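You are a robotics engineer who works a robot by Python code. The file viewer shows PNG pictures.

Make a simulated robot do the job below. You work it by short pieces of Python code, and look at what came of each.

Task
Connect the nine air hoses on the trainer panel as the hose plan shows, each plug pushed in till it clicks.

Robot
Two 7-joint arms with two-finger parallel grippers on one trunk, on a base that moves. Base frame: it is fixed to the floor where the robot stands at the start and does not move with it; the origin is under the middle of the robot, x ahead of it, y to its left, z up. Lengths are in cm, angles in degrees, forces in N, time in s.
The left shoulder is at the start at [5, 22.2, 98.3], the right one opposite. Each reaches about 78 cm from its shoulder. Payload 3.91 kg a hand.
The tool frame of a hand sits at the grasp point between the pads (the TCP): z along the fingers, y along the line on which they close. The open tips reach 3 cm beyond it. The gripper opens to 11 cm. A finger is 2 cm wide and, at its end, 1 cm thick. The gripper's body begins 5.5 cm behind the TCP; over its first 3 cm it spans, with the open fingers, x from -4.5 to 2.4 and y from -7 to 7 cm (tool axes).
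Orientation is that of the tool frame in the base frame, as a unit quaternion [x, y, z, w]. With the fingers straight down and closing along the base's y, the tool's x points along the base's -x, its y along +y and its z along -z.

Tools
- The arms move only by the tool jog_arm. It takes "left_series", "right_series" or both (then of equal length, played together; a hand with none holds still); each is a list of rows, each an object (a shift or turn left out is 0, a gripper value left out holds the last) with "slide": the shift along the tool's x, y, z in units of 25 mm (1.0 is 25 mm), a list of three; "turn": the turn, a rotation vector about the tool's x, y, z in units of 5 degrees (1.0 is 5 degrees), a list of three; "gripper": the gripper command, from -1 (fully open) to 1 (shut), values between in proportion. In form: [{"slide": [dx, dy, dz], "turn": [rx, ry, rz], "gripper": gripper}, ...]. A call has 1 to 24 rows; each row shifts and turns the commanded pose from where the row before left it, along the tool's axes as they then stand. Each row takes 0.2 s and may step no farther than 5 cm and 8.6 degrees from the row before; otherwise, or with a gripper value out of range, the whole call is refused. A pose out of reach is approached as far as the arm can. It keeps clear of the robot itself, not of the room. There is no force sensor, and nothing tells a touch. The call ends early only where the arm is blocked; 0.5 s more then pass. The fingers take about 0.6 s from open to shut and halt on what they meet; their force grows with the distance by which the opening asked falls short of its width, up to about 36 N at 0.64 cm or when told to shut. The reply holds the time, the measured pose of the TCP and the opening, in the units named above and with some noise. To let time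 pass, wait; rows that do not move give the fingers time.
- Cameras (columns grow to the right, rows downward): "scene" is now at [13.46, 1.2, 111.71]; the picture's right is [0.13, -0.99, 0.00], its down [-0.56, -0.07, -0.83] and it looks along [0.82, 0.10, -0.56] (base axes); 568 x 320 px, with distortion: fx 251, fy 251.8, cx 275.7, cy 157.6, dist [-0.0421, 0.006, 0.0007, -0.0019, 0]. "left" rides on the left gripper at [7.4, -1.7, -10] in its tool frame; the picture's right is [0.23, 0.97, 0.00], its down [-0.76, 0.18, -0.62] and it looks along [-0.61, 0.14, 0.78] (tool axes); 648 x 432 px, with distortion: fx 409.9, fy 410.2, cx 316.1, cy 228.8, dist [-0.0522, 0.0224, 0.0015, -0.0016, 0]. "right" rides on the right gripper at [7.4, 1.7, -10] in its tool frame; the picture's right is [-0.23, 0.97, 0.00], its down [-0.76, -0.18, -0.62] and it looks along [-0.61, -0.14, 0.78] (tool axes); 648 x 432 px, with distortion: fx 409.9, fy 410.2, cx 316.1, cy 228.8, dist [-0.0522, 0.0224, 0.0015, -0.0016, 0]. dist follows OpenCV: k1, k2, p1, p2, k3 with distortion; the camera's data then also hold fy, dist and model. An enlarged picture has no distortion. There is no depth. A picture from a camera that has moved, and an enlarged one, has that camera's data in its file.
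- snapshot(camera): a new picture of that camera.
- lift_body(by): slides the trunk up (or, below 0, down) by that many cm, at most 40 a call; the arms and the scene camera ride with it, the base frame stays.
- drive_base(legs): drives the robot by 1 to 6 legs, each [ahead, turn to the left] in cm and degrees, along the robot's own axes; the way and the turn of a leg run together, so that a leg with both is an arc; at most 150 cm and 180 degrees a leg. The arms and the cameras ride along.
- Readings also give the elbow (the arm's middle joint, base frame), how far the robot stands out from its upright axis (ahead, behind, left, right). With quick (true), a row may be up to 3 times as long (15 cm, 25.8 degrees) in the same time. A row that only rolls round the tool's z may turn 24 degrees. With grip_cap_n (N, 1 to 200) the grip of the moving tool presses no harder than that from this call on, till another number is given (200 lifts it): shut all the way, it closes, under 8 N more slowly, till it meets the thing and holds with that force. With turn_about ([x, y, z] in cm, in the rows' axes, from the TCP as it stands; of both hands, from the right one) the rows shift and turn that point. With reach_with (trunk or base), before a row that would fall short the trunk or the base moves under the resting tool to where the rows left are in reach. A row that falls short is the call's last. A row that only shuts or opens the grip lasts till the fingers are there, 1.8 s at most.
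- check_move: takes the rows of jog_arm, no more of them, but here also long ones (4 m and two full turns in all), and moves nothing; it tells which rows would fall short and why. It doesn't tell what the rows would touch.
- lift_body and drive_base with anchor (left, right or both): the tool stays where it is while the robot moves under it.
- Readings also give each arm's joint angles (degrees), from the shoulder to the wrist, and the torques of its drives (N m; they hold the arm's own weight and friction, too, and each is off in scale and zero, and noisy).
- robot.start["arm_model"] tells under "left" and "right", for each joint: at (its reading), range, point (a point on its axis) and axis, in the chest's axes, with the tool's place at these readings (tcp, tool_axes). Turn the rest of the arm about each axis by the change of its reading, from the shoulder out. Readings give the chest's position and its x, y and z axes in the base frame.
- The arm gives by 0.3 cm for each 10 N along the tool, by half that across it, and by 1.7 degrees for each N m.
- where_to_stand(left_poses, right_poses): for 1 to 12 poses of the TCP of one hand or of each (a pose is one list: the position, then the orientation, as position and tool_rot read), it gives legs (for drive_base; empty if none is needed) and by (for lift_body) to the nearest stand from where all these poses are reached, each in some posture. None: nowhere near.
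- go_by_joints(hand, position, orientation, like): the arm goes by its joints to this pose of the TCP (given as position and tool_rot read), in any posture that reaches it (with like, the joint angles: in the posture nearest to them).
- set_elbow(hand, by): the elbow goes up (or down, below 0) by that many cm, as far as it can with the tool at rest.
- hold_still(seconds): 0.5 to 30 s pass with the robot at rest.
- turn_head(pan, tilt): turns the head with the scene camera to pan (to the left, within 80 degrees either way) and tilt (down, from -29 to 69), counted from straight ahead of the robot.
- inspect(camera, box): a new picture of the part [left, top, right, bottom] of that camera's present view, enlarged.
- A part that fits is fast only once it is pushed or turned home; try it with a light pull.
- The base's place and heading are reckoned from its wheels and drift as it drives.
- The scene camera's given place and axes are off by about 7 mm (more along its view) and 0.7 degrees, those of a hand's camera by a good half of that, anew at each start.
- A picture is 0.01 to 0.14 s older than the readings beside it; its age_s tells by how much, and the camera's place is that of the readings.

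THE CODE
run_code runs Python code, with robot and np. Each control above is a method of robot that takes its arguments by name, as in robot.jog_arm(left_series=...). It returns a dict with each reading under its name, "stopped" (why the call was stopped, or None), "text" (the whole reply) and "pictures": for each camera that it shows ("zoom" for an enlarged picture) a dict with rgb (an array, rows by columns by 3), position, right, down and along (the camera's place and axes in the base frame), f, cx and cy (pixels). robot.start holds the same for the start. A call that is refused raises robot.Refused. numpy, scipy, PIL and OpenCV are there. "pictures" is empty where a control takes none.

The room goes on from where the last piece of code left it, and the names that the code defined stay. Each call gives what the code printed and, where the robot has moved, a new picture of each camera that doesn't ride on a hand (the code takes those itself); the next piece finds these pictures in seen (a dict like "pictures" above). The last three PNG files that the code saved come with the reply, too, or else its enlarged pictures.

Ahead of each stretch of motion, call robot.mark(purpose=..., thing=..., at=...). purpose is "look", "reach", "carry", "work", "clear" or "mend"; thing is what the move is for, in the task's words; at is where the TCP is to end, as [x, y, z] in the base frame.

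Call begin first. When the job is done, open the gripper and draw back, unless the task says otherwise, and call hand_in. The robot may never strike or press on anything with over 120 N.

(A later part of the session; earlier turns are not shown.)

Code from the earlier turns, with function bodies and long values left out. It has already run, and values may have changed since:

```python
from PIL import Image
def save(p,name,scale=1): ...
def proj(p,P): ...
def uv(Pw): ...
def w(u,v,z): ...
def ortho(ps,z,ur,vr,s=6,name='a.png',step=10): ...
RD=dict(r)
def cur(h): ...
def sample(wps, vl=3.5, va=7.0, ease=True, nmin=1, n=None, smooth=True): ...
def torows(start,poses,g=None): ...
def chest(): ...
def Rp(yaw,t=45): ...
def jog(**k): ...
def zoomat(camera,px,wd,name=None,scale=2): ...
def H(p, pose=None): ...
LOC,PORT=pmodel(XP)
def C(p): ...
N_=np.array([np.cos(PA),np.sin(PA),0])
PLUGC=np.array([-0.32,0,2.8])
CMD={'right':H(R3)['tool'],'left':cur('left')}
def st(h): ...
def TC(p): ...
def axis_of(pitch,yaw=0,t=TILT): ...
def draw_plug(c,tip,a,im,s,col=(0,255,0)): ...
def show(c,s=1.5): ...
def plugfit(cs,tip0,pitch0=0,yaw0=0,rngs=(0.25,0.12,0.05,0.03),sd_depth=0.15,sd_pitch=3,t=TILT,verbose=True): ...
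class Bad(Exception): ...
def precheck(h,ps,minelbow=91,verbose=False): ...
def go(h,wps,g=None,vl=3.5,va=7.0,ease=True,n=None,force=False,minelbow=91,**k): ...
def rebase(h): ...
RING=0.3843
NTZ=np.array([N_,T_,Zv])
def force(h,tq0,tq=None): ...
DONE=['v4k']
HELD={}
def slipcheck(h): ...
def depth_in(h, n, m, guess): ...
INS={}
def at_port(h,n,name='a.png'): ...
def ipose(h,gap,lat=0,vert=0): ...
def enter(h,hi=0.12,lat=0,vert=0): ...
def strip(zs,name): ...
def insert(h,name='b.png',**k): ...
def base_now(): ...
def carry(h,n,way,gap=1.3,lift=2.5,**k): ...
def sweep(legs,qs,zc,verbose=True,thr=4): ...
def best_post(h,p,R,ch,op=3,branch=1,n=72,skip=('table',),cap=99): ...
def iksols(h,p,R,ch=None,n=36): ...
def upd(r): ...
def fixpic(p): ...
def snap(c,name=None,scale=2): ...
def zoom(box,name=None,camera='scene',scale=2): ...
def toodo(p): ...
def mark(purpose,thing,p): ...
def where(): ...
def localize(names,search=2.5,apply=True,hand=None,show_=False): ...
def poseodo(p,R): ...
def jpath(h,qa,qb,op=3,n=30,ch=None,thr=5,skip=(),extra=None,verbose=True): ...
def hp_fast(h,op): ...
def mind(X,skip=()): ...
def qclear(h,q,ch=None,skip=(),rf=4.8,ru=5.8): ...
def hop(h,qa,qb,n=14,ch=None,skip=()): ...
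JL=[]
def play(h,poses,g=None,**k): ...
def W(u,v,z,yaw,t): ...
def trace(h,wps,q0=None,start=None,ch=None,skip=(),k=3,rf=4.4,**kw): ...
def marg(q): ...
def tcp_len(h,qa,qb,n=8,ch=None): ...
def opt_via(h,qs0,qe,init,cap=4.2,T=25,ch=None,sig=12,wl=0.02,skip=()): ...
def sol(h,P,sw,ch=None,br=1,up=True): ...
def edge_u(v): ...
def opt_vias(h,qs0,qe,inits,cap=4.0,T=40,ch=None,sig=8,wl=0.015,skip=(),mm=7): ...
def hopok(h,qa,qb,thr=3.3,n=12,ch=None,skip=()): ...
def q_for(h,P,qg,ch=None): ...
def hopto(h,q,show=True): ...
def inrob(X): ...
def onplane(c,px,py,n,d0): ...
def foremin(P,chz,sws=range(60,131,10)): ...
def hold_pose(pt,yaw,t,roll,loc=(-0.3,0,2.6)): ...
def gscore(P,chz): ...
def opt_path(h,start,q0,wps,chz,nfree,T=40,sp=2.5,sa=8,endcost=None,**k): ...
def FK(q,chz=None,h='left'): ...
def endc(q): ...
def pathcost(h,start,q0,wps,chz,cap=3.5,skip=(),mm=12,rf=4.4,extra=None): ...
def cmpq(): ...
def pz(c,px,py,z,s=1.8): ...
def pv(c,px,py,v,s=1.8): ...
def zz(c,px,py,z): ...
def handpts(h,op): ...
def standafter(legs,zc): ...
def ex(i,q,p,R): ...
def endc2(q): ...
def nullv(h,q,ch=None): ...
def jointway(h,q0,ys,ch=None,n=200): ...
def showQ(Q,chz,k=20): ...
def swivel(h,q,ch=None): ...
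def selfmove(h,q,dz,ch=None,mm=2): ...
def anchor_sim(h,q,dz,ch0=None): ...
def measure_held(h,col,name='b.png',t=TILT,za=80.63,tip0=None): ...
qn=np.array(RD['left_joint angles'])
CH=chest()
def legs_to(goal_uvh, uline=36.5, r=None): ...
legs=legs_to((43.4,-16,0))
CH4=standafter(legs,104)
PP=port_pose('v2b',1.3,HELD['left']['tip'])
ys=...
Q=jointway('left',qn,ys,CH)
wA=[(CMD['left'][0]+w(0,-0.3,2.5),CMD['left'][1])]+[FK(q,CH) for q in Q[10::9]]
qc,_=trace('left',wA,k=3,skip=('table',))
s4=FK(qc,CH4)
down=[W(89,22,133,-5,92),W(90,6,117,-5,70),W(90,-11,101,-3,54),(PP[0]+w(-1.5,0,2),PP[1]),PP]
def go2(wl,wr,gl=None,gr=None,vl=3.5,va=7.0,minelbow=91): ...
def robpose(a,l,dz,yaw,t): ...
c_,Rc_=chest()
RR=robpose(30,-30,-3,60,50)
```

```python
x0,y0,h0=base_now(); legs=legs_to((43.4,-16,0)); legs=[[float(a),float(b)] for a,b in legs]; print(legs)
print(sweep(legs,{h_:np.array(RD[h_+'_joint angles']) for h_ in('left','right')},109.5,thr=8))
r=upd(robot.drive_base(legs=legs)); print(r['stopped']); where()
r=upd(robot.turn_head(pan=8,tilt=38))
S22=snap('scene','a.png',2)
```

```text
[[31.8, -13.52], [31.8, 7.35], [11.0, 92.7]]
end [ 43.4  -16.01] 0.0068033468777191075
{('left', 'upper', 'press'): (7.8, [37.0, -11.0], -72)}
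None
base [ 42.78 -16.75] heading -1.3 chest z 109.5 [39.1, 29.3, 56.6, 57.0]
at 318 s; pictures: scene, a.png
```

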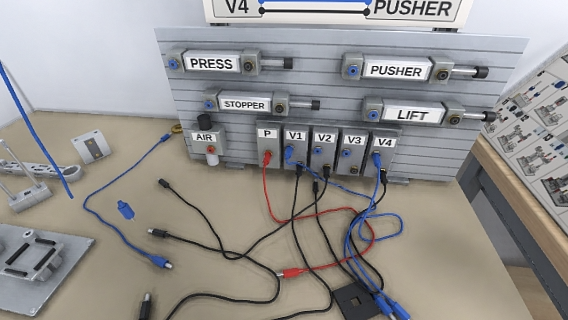

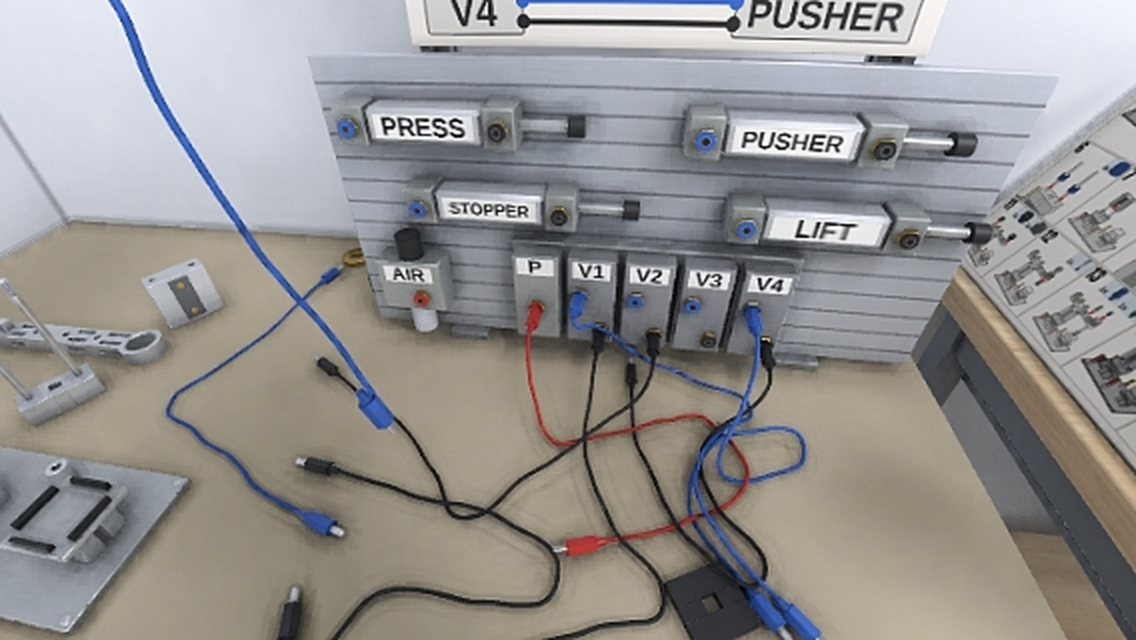

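```python
r=upd(robot.lift_body(by=-5)); print(r['stopped'])
p=localize(['press_b','press_k','pusher_b','pusher_k','lift_k','v2b','v3b','stop_k'],apply=True)
rebase('left'); rebase('right'); print(uv(CMD['left'][0]),np.round(RD['left_joint angles']))
c=C(snap('scene')); zs=[c]+[C(zoomat('scene',proj(c,w(u,v,80)),200)) for (u,v) in [(92,15),(92,-22),(78,8),(76,-22)]]
ortho(zs,80.3,(62,104),(-48,34),s=13,name='b.png',step=5);
```

```text
None
press_b [-0.    0.51  0.15] r 0.384 rms 0.004 n 90
press_k [-0.    0.55  0.14] r 0.386 rms 0.005 n 90
pusher_b [-0.    0.62  0.15] r 0.384 rms 0.004 n 90
pusher_k [0.   0.72 0.14] r 0.385 rms 0.004 n 90
lift_k [0.   0.76 0.18] r 0.384 rms 0.004 n 90
v2b [-0.    0.63  0.14] r 0.385 rms 0.004 n 90
v3b [-0.    0.66  0.16] r 0.384 rms 0.004 n 90
stop_k [-0.    0.58  0.18] r 0.385 rms 0.004 n 90
fix uv [-0.21 -0.55] turn -0.05 dz -0.09 rms 0.43 sd [0.04 0.13 0.12 0.02]
base [ 42.58 -17.3 ] heading -1.3 chest z 104.6 [39.2, 29.3, 56.6, 57.0]
[ 79.16  13.57 141.37] [ 119.   69.  -43.  109. -106.   65.   25.]
at 335 s; pictures: scene, b.png
```

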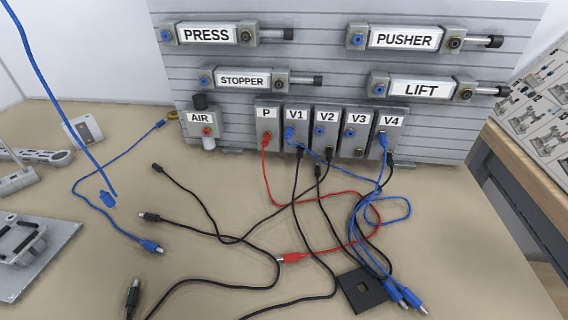

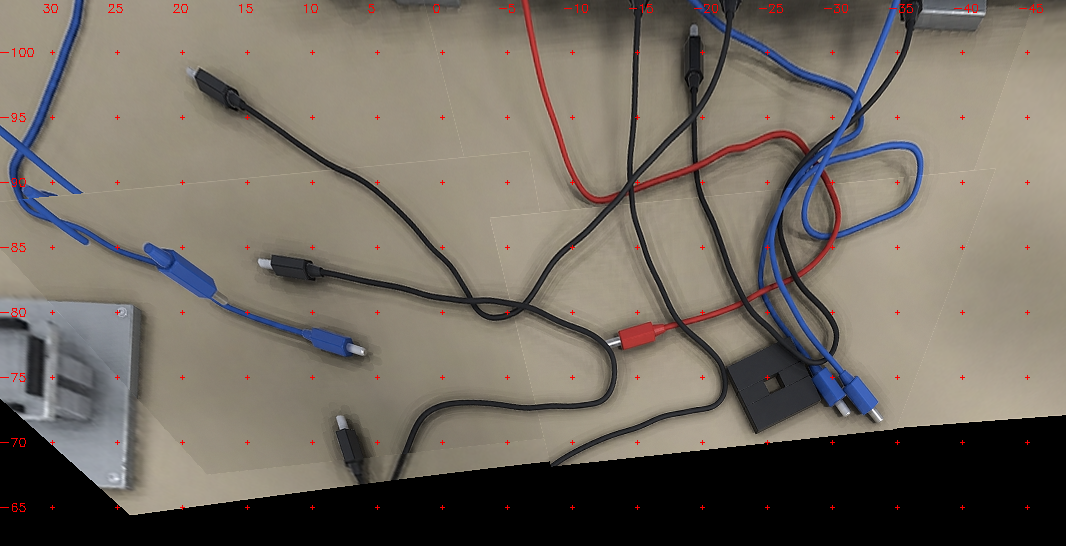

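```python
down=[W(90.5,20,134,-8,92),W(91.5,5,117,-5,70),W(90.5,-11,101,-3,54),(PP[0]+w(-1.5,0,2),PP[1])]
trace('left',down+[PP],k=0,skip=('table','valves'))
ok=carry('left','v2b',down,lift=0); print(ok); cmpq(); snap('scene','b.png',2);
```

```text
worst (np.float64(5.5), ('hand', 'stopper'), 20) maxerr 0.00 n 23
left cmd [ 93.97 -18.7   92.38] dev [-0.02 -0.06 -0.12] [ 0.04 -0.42 -0.12] op 1.34 q [  85.   16.  -85.  105. -143.   91.   85.] tq [12.6, -0.27, 5.28, 0.78, -0.75, -0.03, 0.0] t 342.1
slip px 0 2 score 0.99
v2b gap/lat/vert [ 1.5  -0.09  0.28] port diff [ 0.04 -0.02  0.14] rms 0.004 n 90
True
sim [  86.   16.  -86.  105. -143.   90.   85.] real [  85.   16.  -85.  105. -143.   91.   85.] chest z 104.6
at 342 s; pictures: scene, c.png, a.png, b.png
```

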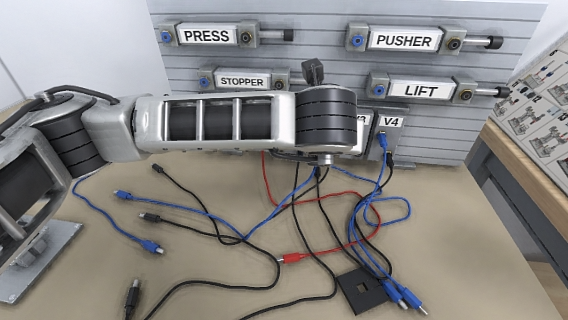

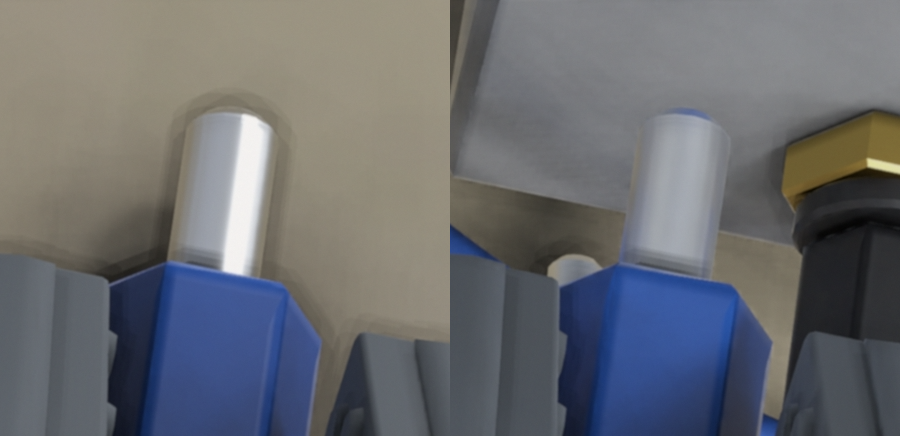

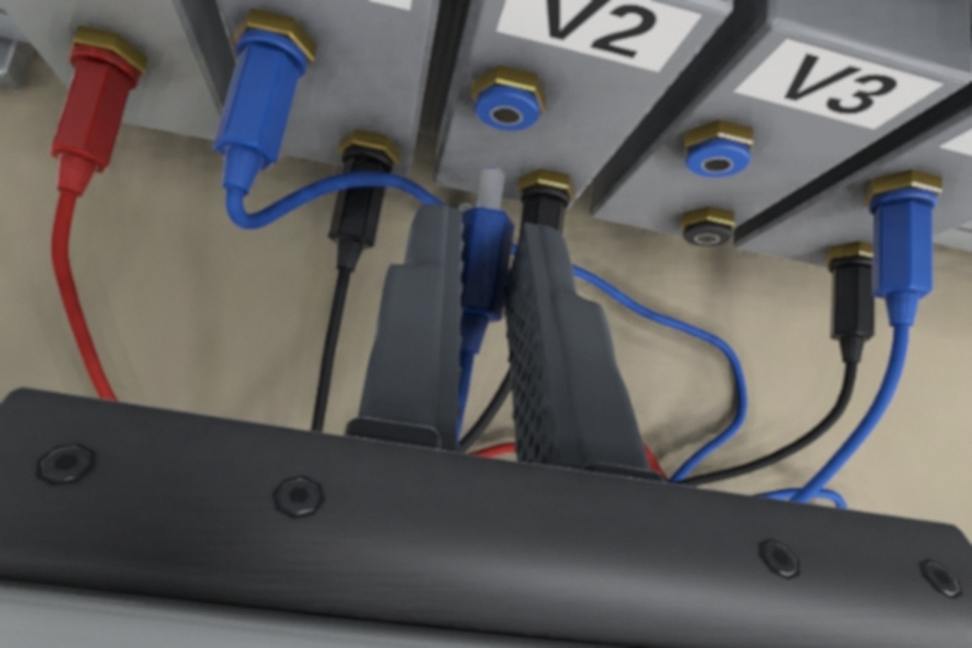

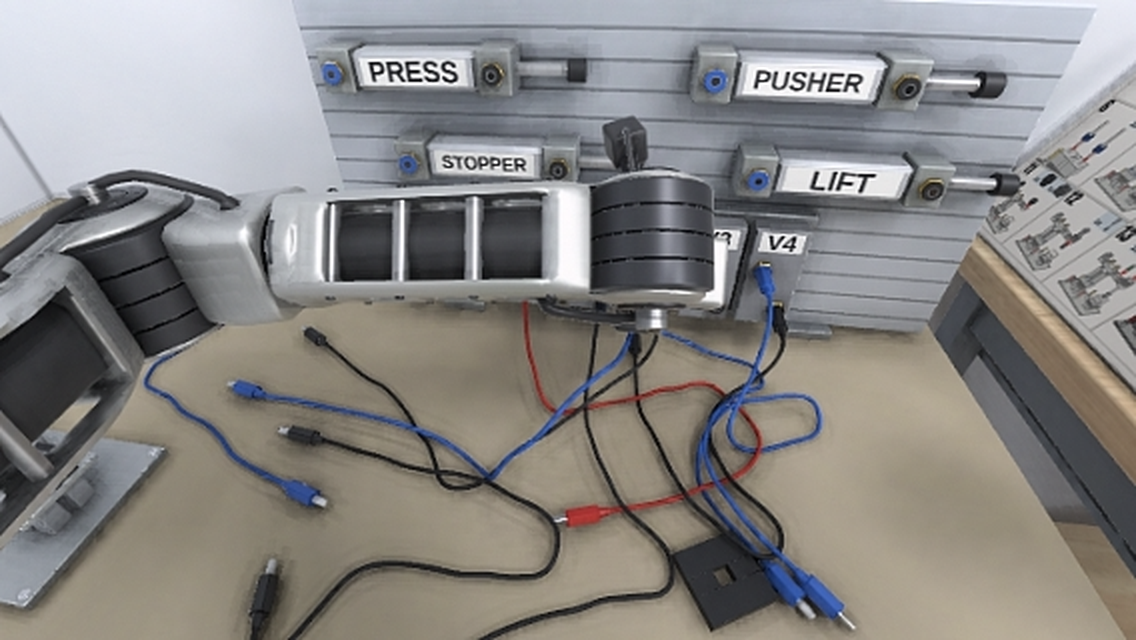

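```python
ok=insert('left'); print(ok,DONE)
```

```text
enter: gap -0.30 lat 0.00 match 0.97 F [ 3.51 -0.8   0.07]
home: gap -1.27 match 0.95 F [17.56 -2.09  0.43]
pull: gap -1.19 match 0.96 F [-8.06  2.97  2.99]
NOT SEATED
False ['v4k', 'v1b', 'v4b', 'p', 'v1k', 'v2k']
at 347 s; pictures: scene, b.png
```

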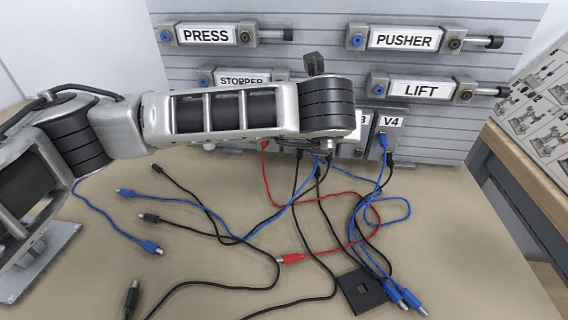

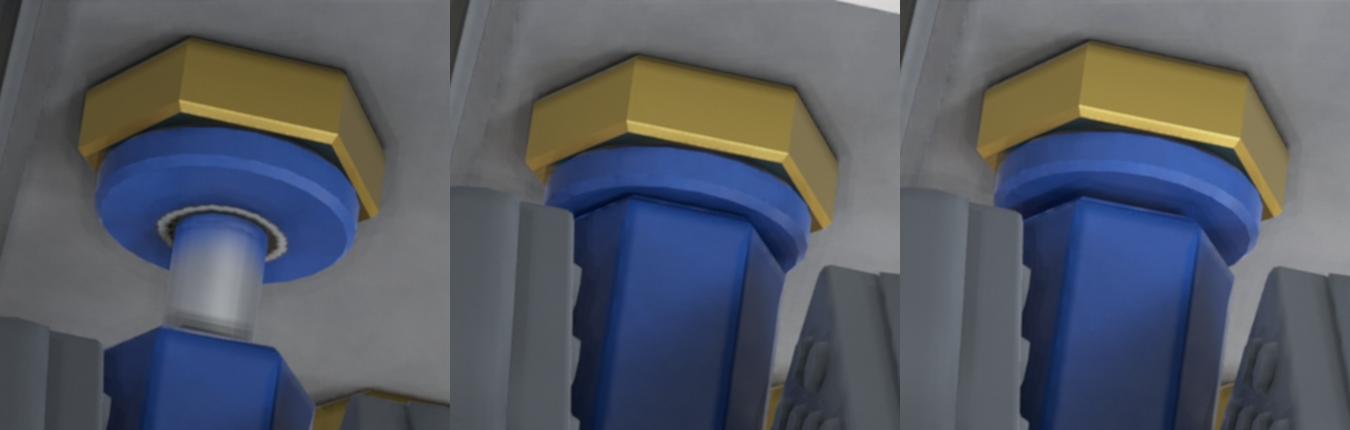

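```python
h='left'; I=INS[h]
go(h,[ipose(h,-0.74,I['lat'],I['vert'])],vl=0.5,ease=False); F=force(h,I['tq']); g2,dt,sc,z=depth_in(h,I['n'],I['m'],-1.2); print(g2,sc,F); save(z,'a.png',1.2)
```

```text
-1.0499999999999998 0.9650979042053223 [-8.74  2.99  3.35]
at 347 s; pictures: scene, a.png
```

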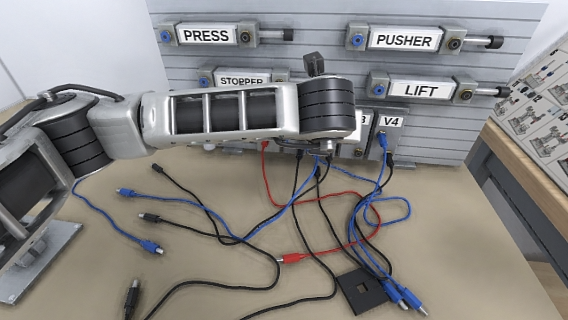

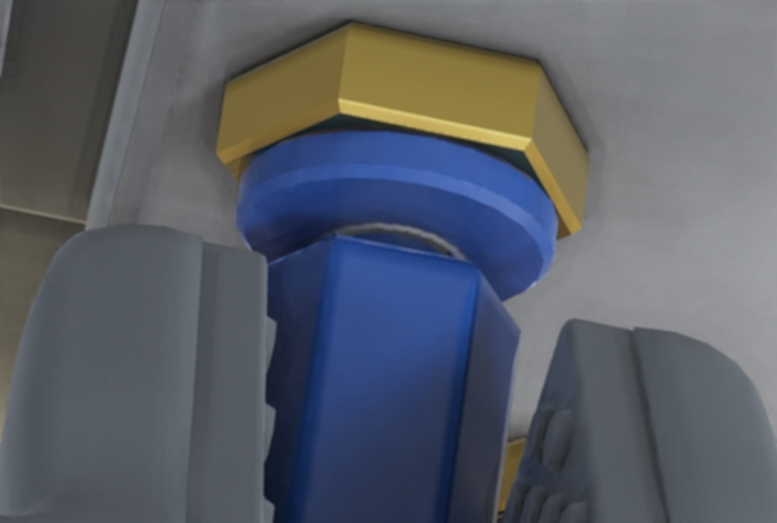

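```python
mark('work','last blue hose into V2',ipose(h,-1.27)[0]); ims=[]
def probe(h,to,vl=0.35):
    I=INS[h]; go(h,[ipose(h,to,I['lat'],I['vert'])],vl=vl,ease=False); F=force(h,I['tq']); g,dt,sc,z=depth_in(h,I['n'],I['m'],-1.25)
    print('cmd %.2f gap %.3f defl %.2f lat %.2f match %.2f F'%(to,g,g-to,dt,sc),F); return g,F,z
for to in (-1.8,-2.2,-2.5,-2.8):
    g,F,z=probe(h,to); ims.append(z)
strip(ims[1:],'a.png'); slipcheck(h);
```

```text
cmd -1.80 gap -1.075 defl 0.73 lat -0.01 match 0.96 F [ 9.91 -1.23  1.69]
cmd -2.20 gap -1.275 defl 0.93 lat 0.00 match 0.95 F [14.74 -2.12  1.47]
cmd -2.50 gap -1.275 defl 1.23 lat -0.01 match 0.95 F [17.36 -3.38  2.4 ]
cmd -2.80 gap -1.275 defl 1.52 lat 0.00 match 0.95 F [24.63 -4.88  1.45]
slip px 25 -25 score 0.40
at 350 s; pictures: scene, a.png
```

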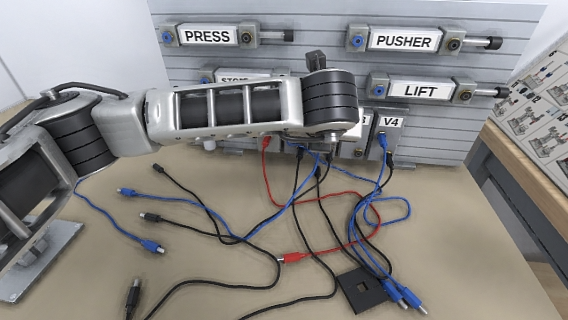

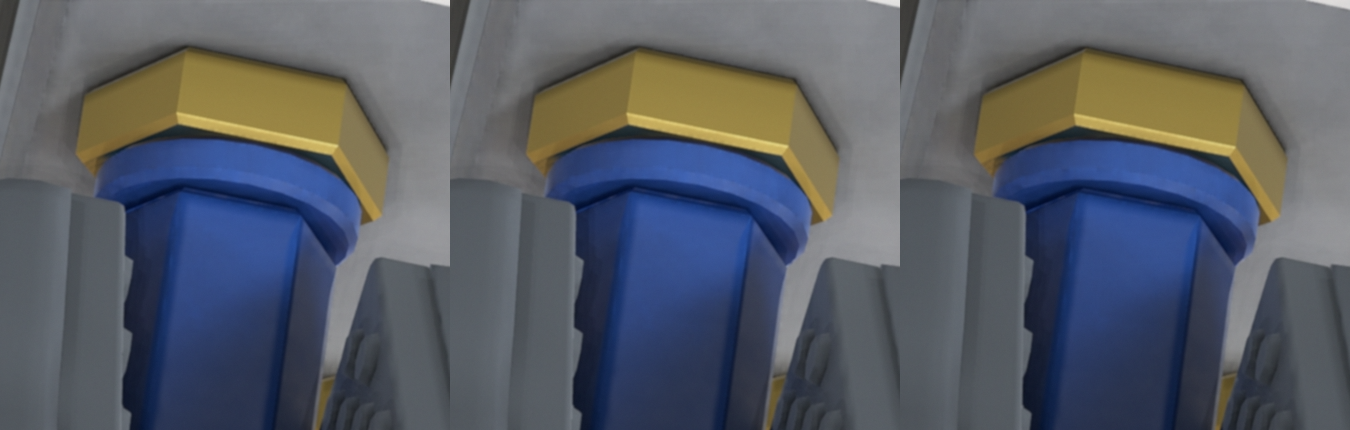

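```python
ims=[]
for to in (-1.05,-0.9,-0.75):
    g,F,z=probe(h,to,0.5); ims.append(z)
    if g>-1.2: break
strip(ims,'a.png')
```

```text
cmd -1.05 gap -1.262 defl -0.21 lat 0.00 match 0.96 F [-7.31  2.66  2.27]
cmd -0.90 gap -1.087 defl -0.19 lat 0.00 match 0.96 F [-8.66  2.87  3.08]
at 352 s; pictures: scene, a.png
```

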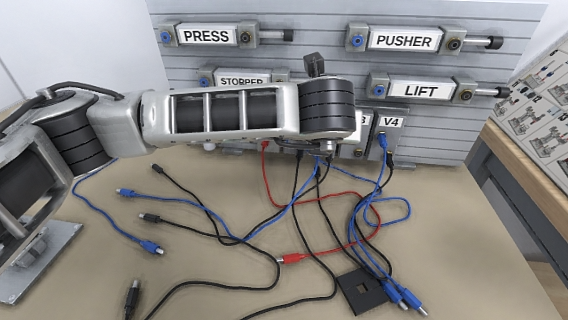

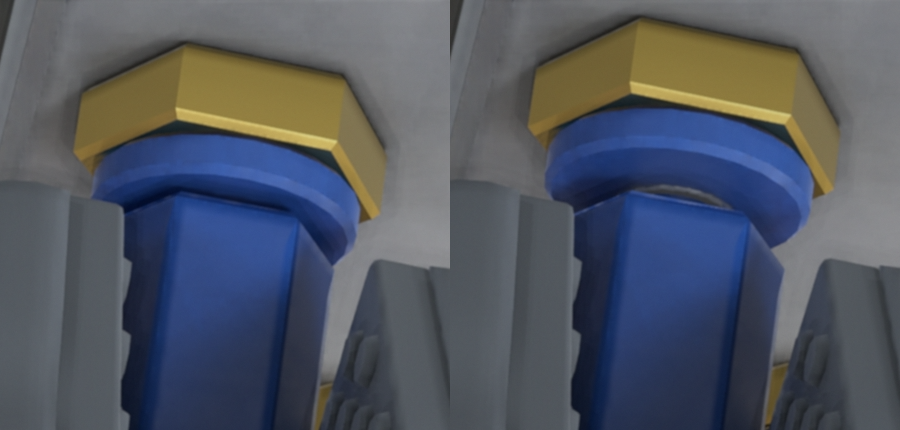

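```python
mark('mend','last blue hose into V2',ipose(h,1.2)[0])
I=INS[h]; lg=[]
for to in (-0.5,-0.1):
    go(h,[ipose(h,to,I['lat'],I['vert'])],vl=0.5,ease=False); F=force(h,I['tq']); g,dt,sc,z=depth_in(h,I['n'],I['m'],to-0.2); print('cmd %.2f gap %.3f defl %.2f lat %.2f match %.2f F'%(to,g,g-to,dt,sc),F)
go(h,[ipose(h,1.2,I['lat'],I['vert'])],vl=0.7,ease=False); print('free F',force(h,I['tq'])); st(h)
o=at_port(h,'v2b','a.png'); m=INS[h]['m']; save(m['z'],'b.png',1.5)
G=zoomat(h,HELD[h]['box'],108); Image.fromarray(np.hstack([HELD[h]['G2']['rgb'][:,100:550],G['rgb'][:,100:550]]).astype(np.uint8)).save('c.png')
```

```text
cmd -0.50 gap -0.300 defl 0.20 lat -0.01 match 0.93 F [-1.17  1.71  2.51]
cmd -0.10 gap 0.087 defl 0.19 lat -0.04 match 0.95 F [-0.44  0.32  0.28]
free F [ 0.46 -0.06 -0.35]
left cmd [ 94.27 -18.8   92.66] dev [-0.32  0.11 -0.07] [0.17 0.11 0.04] op 1.34 q [  86.   16.  -86.  105. -143.   91.   85.] tq [12.78, -0.1, 5.16, 0.6, -0.71, -0.06, -0.11] t 353.7
slip px -2 4 score 0.99
v2b gap/lat/vert [ 1.44 -0.02 -0.07] port diff [0.06 0.01 0.1 ] rms 0.004 n 90
at 354 s; pictures: scene, a.png, b.png, c.png
```

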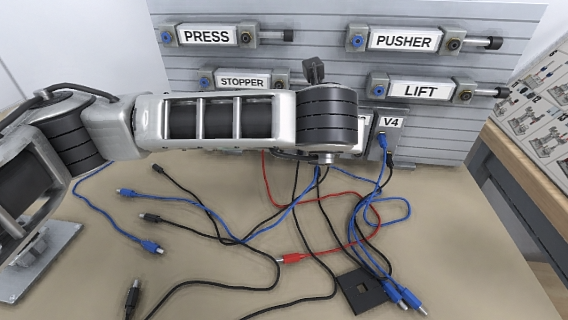

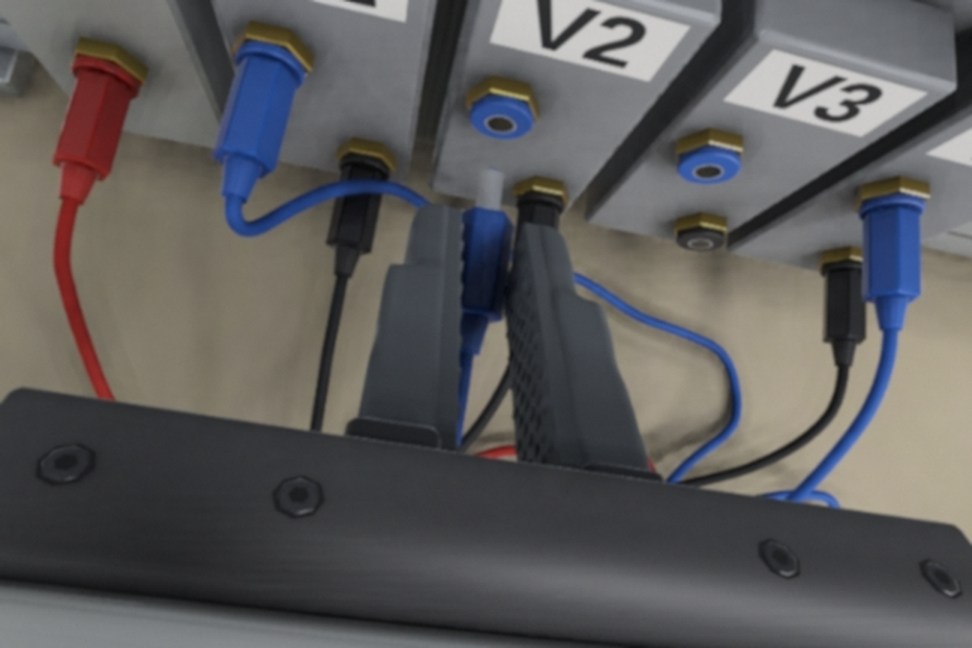

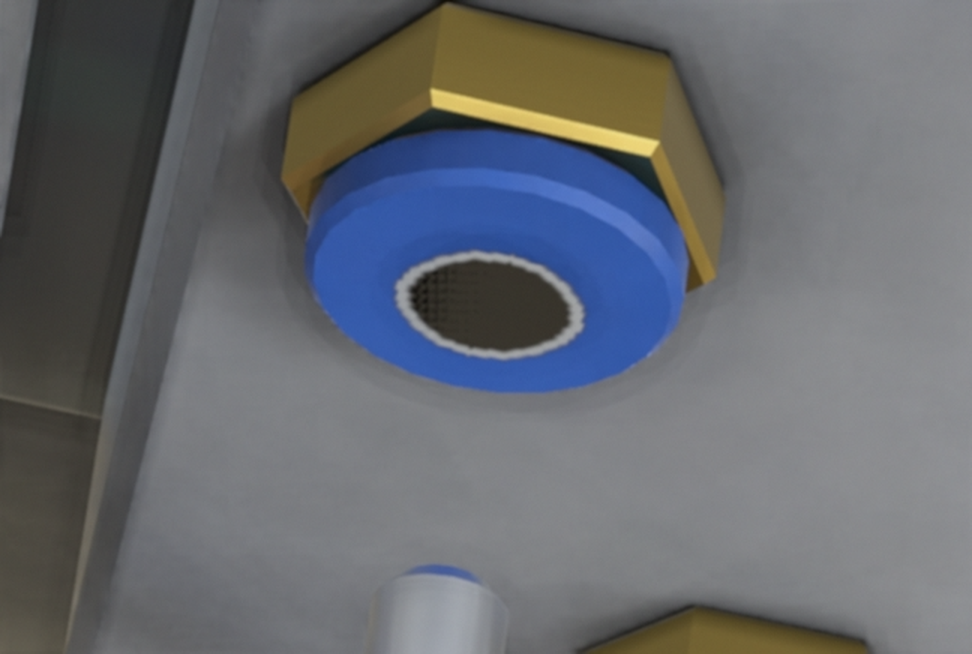

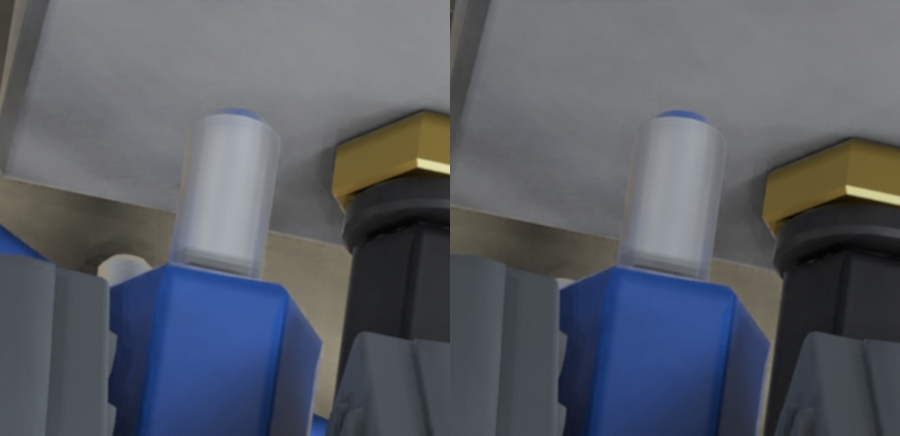

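```python
import time
snap('left','a.png',1.5)
```

```text
at 354 s; pictures: a.png
```

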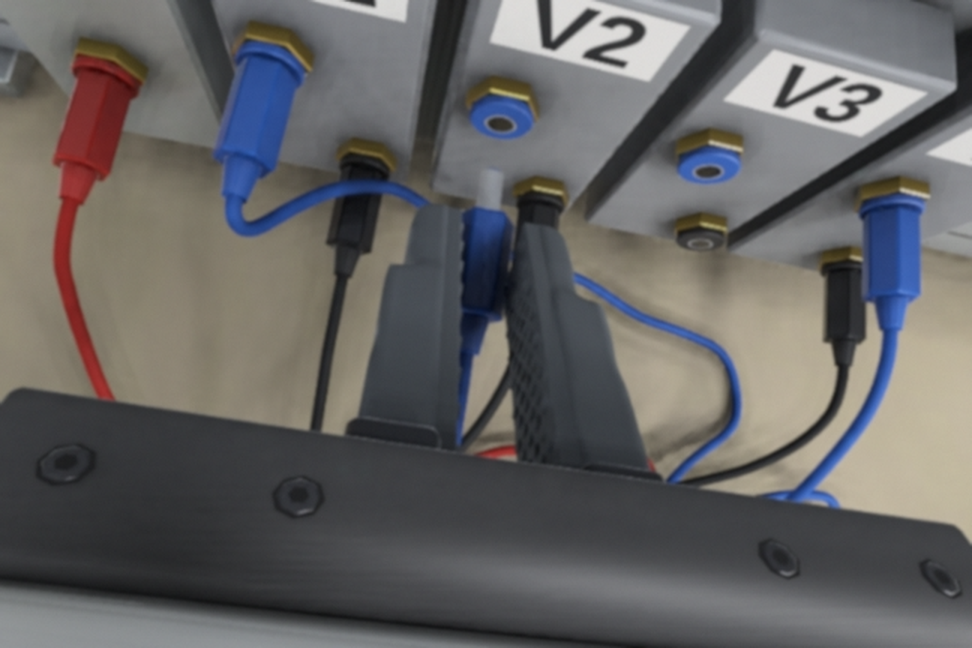

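```python
h='left'
g,F,z=enter(h,hi=0.08)
zs=[z]
if g<-0.2:
    g,F,z=probe(h,-2.3); zs.append(z)
strip(zs,'b.png')
```

```text
enter: gap -0.41 lat 0.00 match 0.98 F [ 4.71 -0.59  0.4 ]
cmd -2.30 gap -1.288 defl 1.01 lat 0.00 match 0.96 F [19.64 -3.39  0.74]
at 357 s; pictures: scene, b.png
```

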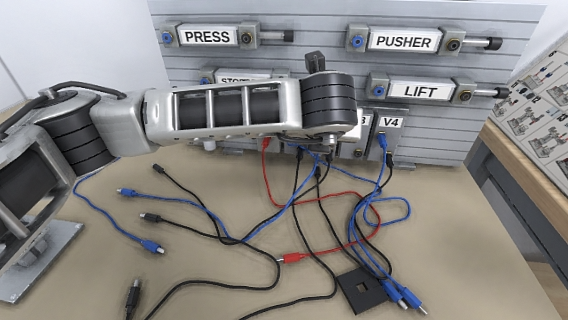

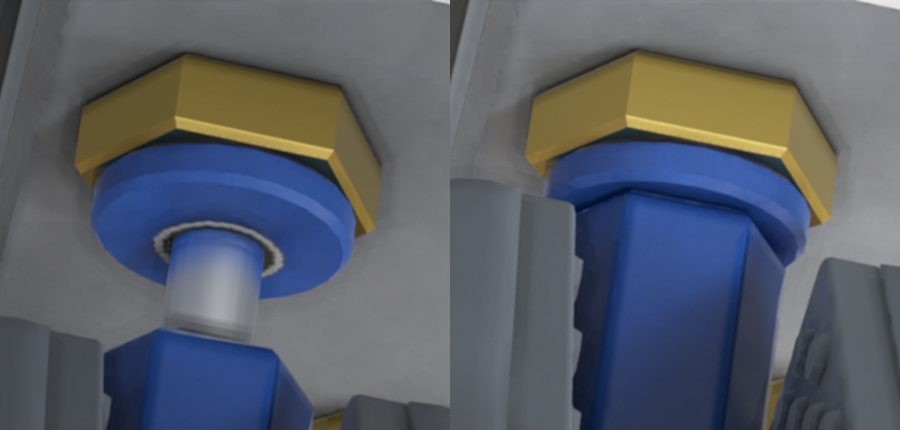

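```python
g2,F,z2=probe(h,-1.288+0.36,vl=0.5)
strip([z,z2],'b.png')
```

```text
cmd -0.93 gap -1.300 defl -0.37 lat 0.01 match 0.96 F [-4.77  1.8   2.82]
at 358 s; pictures: scene, b.png
```

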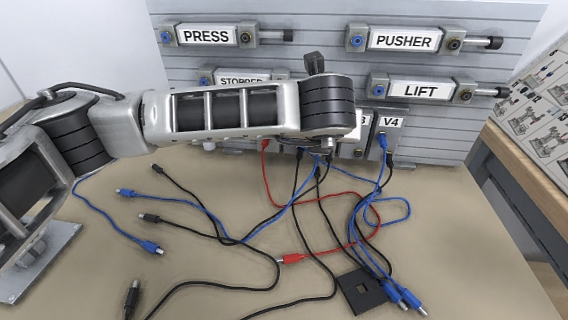

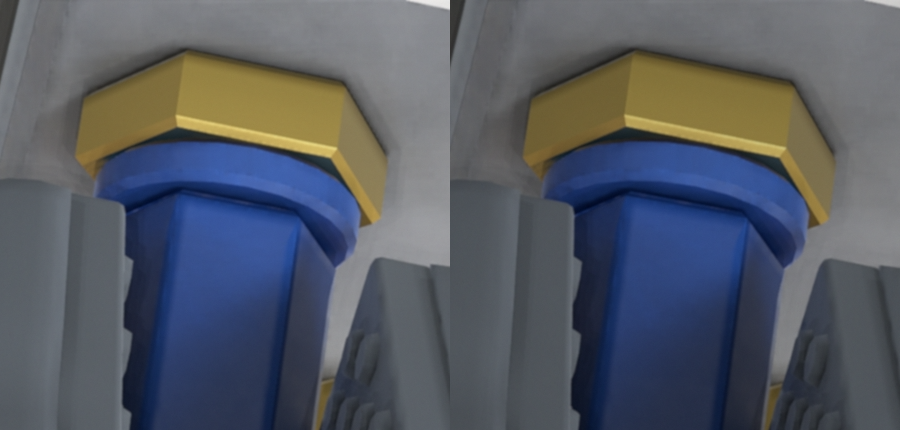

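```python
g3,F,z3=probe(h,-1.288+0.58,vl=0.5)
strip([z2,z3],'b.png')
```

```text
cmd -0.71 gap -1.225 defl -0.52 lat 0.00 match 0.96 F [-8.48  3.06  3.06]
at 358 s; pictures: scene, b.png
```

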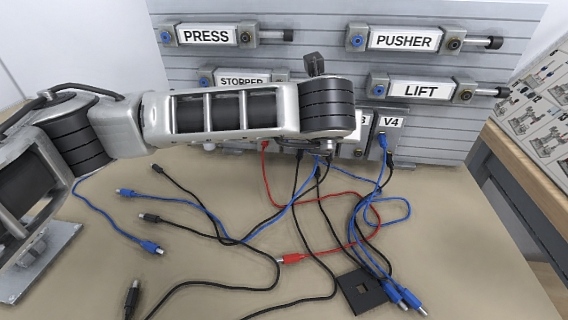

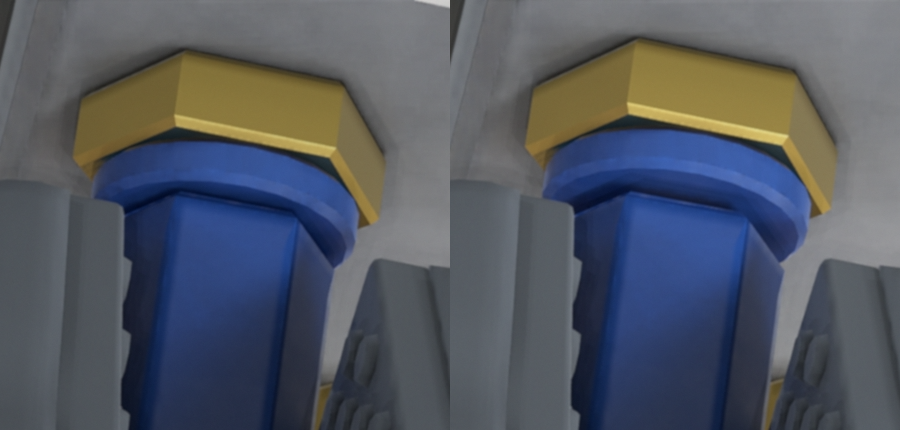

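```python
g4,F,z4=probe(h,-0.52,vl=0.5)
strip([z3,z4],'b.png')
```

```text
cmd -0.52 gap -1.012 defl -0.49 lat 0.00 match 0.97 F [-9.02  2.89  3.37]
at 359 s; pictures: scene, b.png
```

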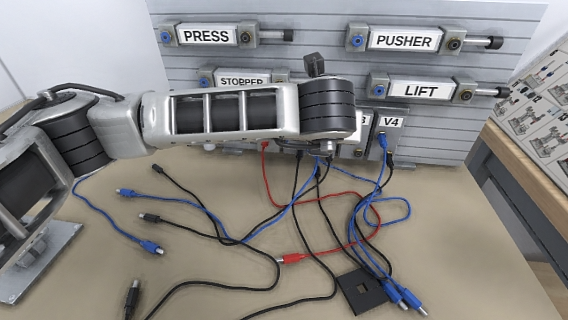

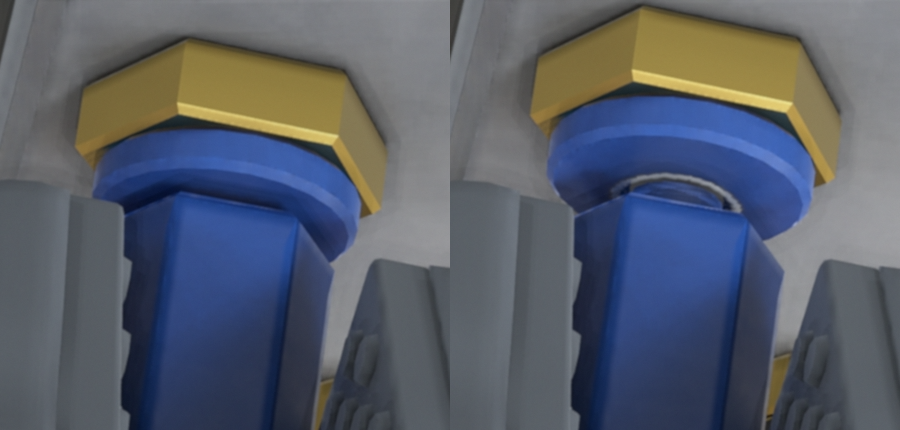

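```python
c=H(snap('left')); zs=[]
for n in ['p','v1b','v4b','v4k','v1k','v3b']:
    z=zoomat('left',proj(c,PORT[n]-0.3*N_),80); zs.append(z); print(n,z['rgb'].shape, NTZ@(c['position']-PORT[n]))
im=np.vstack([np.hstack([z['rgb'][:,108:540] if z['rgb'].shape[1]>600 else z['rgb'] for z in zs[i:i+3]]) for i in (0,3)])
Image.fromarray(im.astype(np.uint8)).save('a.png')
print(RING,PLUGC)
```

```text
p (436, 648, 3) [-6.61 -9.05 16.67]
v1b (436, 648, 3) [-6.61 -4.23 14.47]
v4b (436, 648, 3) [-6.61 13.77 14.47]
v4k (436, 648, 3) [-6.61 16.16 19.06]
v1k (436, 648, 3) [-6.61 -1.84 19.06]
v3b (436, 648, 3) [-6.61  7.77 14.47]
0.3843 [-0.32  0.    2.8 ]
at 359 s; pictures: a.png
```

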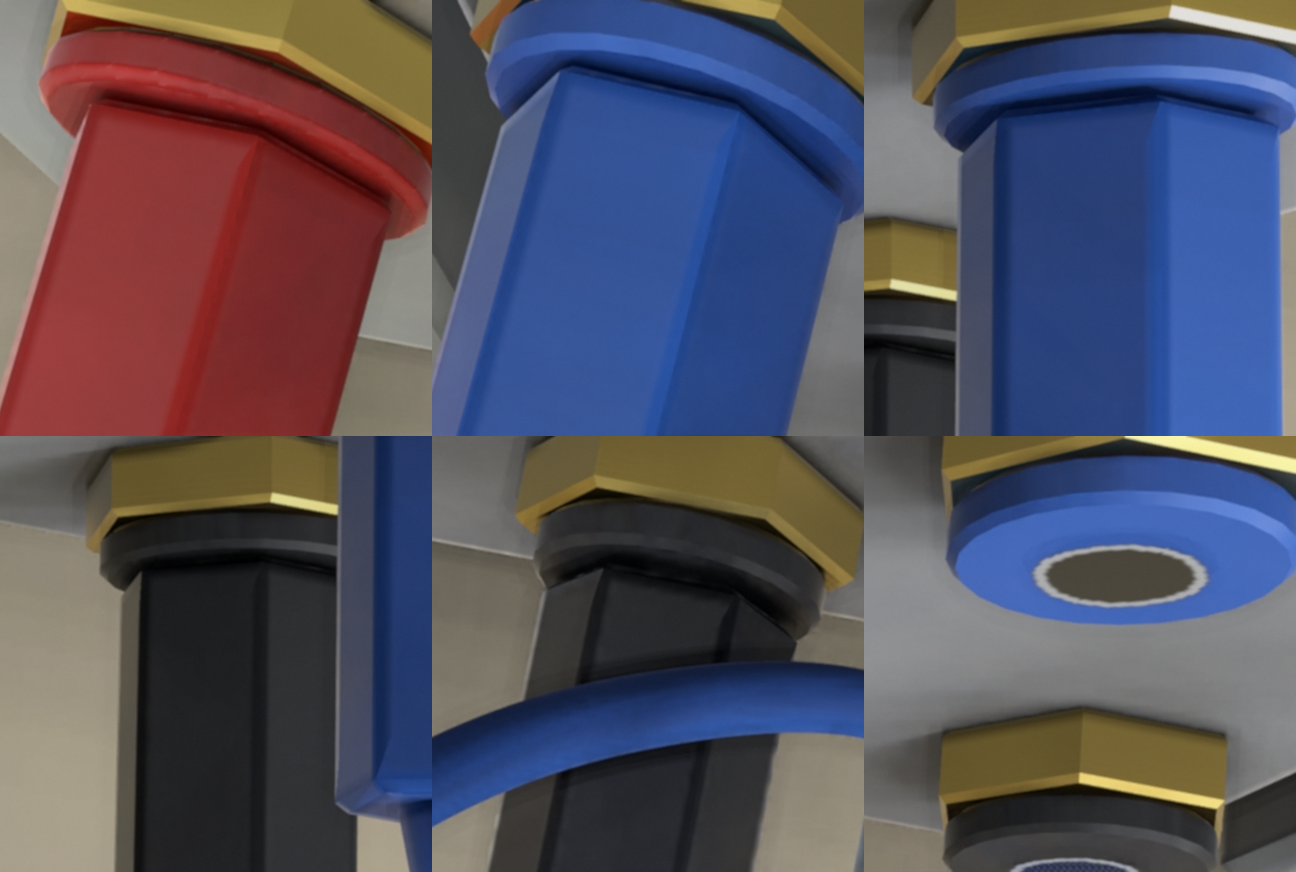

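```python
zs=[]
for to in (-2.3,-2.9):
    g,F,z=probe(h,to); zs.append(z)
strip(zs,'b.png'); st(h)
```

```text
cmd -2.30 gap -1.288 defl 1.01 lat 0.01 match 0.95 F [20.08 -3.45  0.23]
cmd -2.90 gap -1.387 defl 1.51 lat 0.00 match 0.95 F [27.87 -6.1   0.76]
left cmd [ 98.6  -19.03  92.6 ] dev [-1.66  0.19 -0.07] [ 0.28 -1.77  0.42] op 1.35 q [  86.   14.  -85.   97. -141.   86.   80.] tq [18.28, 2.52, 7.51, -5.72, -4.52, -2.24, -0.14] t 361.6
at 362 s; pictures: scene, b.png
```

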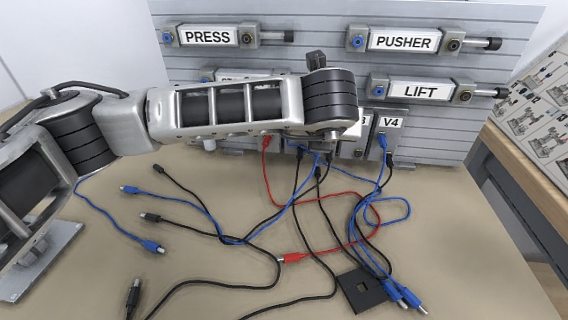

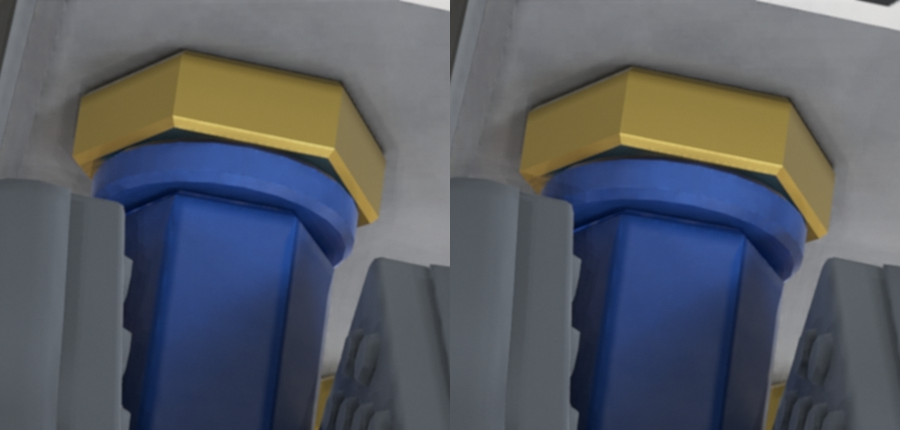

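```python
g5,F,z5=probe(h,-0.66,vl=0.6)
strip([zs[-1],z5],'b.png'); st(h)
```

```text
cmd -0.66 gap -0.875 defl -0.21 lat -0.01 match 0.94 F [-3.65  0.98  4.09]
left cmd [ 96.37 -18.92  92.6 ] dev [-0.18  0.14 -0.1 ] [ 0.04 -0.15  0.12] op 1.33 q [  85.   15.  -85.  100. -143.   88.   82.] tq [14.88, -0.16, 6.23, 1.45, -0.87, 0.09, 0.0] t 362.9
at 363 s; pictures: scene, b.png
```

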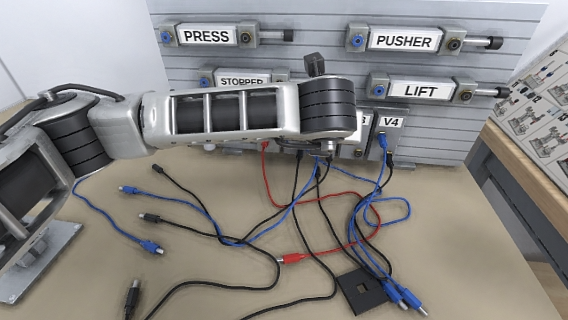

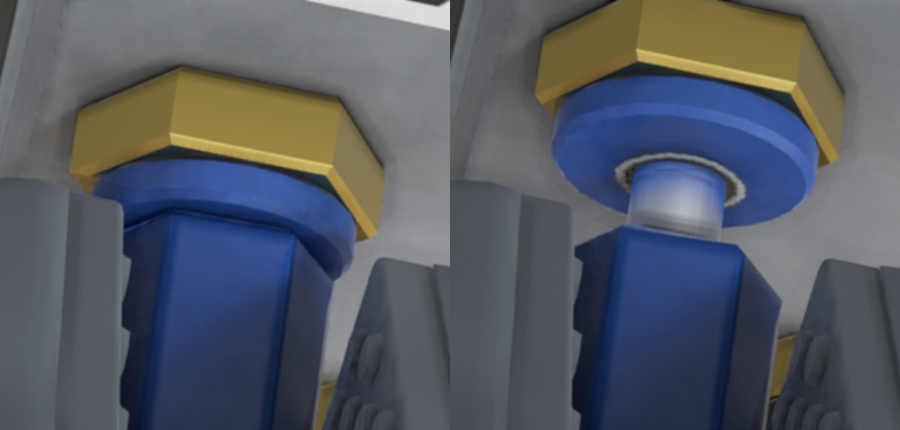

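```python
mark('mend','blue plug clear of V2 blue port',ipose(h,0.9)[0])
go(h,[ipose(h,0.9)],vl=0.8,ease=False); st(h)
Hd=HELD[h]; G=zoomat(h,Hd['box'],108); a=axis_of(0,t=Hd['t'])
cg=TC(G); t0=Hd['tip']-0.22*a
x=plugfit([cg],t0,sd_pitch=1.5,rngs=(0.08,0.04,0.02),sd_depth=0.02,t=Hd['t'])
print(Hd['tip'],t0,x)
im=show(cg,1.5); draw_plug(cg,x[:3],axis_of(x[3],x[4],Hd['t']),im,1.5); Image.fromarray(im).save('a.png')
Image.fromarray(np.hstack([Hd['G']['rgb'][:,100:550],G['rgb'][:,100:550]]).astype(np.uint8)).save('c.png')
```

```text
left cmd [ 94.81 -18.85  92.6 ] dev [-0.34  0.15 -0.11] [-0.08 -0.06  0.06] op 1.33 q [  85.   16.  -85.  104. -144.   90.   84.] tq [13.02, -0.05, 5.35, 0.51, -0.71, -0.12, -0.11] t 363.8
plug tip [ 0.98 -0.01  4.8 ] pitch 0.2 yaw -0.4 depth shift -0.00 med res 0.39 outl 2 / 27
[ 1.14 -0.01  4.98] [ 1.   -0.01  4.81] [ 0.98 -0.01  4.8   0.24 -0.4 ]
at 364 s; pictures: scene, a.png, c.png
```

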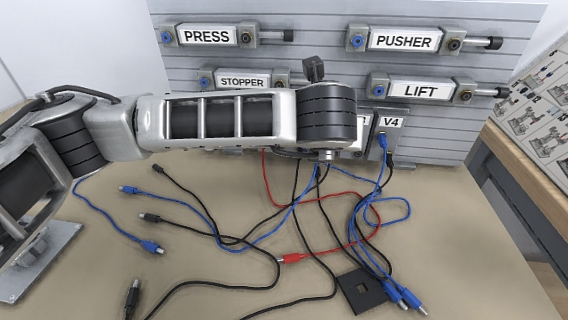

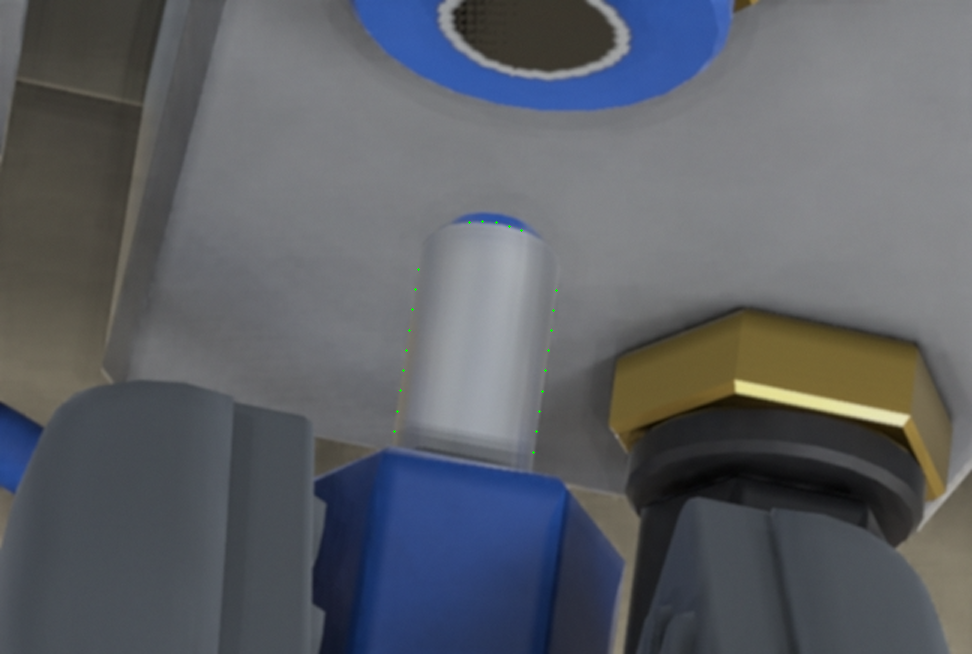

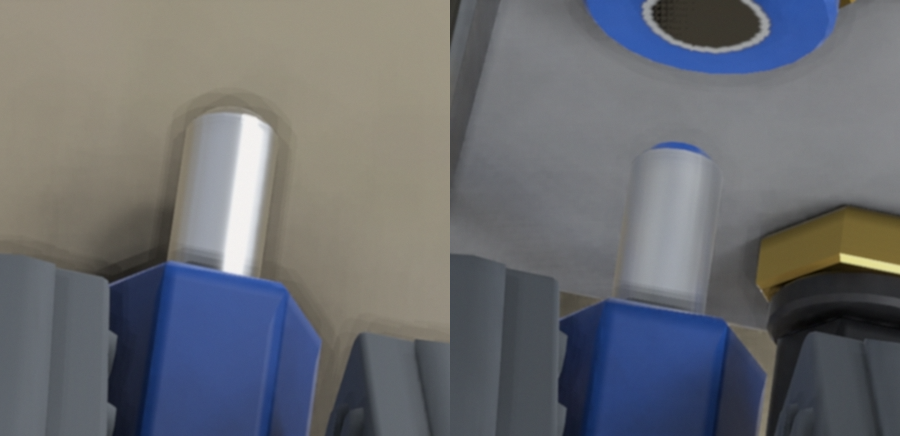

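```python
Hd['tip']=x[:3].copy(); Hd['G']=G
def home(h,to=-2.15,pull=0.2):
    I=INS[h]; la,ve=I['lat'],I['vert']; ims=[]
    go(h,[ipose(h,to,la,ve)],vl=0.35,ease=False); F=force(h,I['tq']); g,dt,sc,z=depth_in(h,I['n'],I['m'],-1.25); ims.append(z)
    print('home: gap %.3f match %.2f F'%(g,sc),F)
    if sc<0.85: return None,ims
    while (g>-1.22 or F[0]<14) and F[0]<22 and to>-2.6:
        to-=0.25; go(h,[ipose(h,to,la,ve)],vl=0.3,ease=False); F=force(h,I['tq']); g,dt,sc,z=depth_in(h,I['n'],I['m'],-1.25); ims[0]=z
        print('more: gap %.3f match %.2f F'%(g,sc),F)
    if g>-1.15: return False,ims
    I['ghome']=g
    go(h,[ipose(h,g+pull,la,ve)],vl=0.5,ease=False); F=force(h,I['tq']); g2,dt,sc,z=depth_in(h,I['n'],I['m'],-1.25); ims.append(z)
    print('pull: gap %.3f match %.2f F'%(g2,sc),F)
    return (g2-g<0.03),ims
o=at_port(h,'v2b',None)
if abs(o[1])<0.3 and abs(o[2])<0.3: print(insert(h,hi=0.08))
```

```text
slip px 0 0 score 1.00
v2b gap/lat/vert [ 1.06 -0.04 -0.04] port diff [ 0.07 -0.04 -0.01] rms 0.003 n 90
enter: gap -0.29 lat 0.00 match 0.99 F [ 2.27 -1.32  2.09]
home: gap -1.262 match 0.96 F [17.47 -5.19  0.  ]
pull: gap -1.275 match 0.97 F [-4.86 -0.16  1.29]
SEATED
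True
at 367 s; pictures: scene, b.png
```

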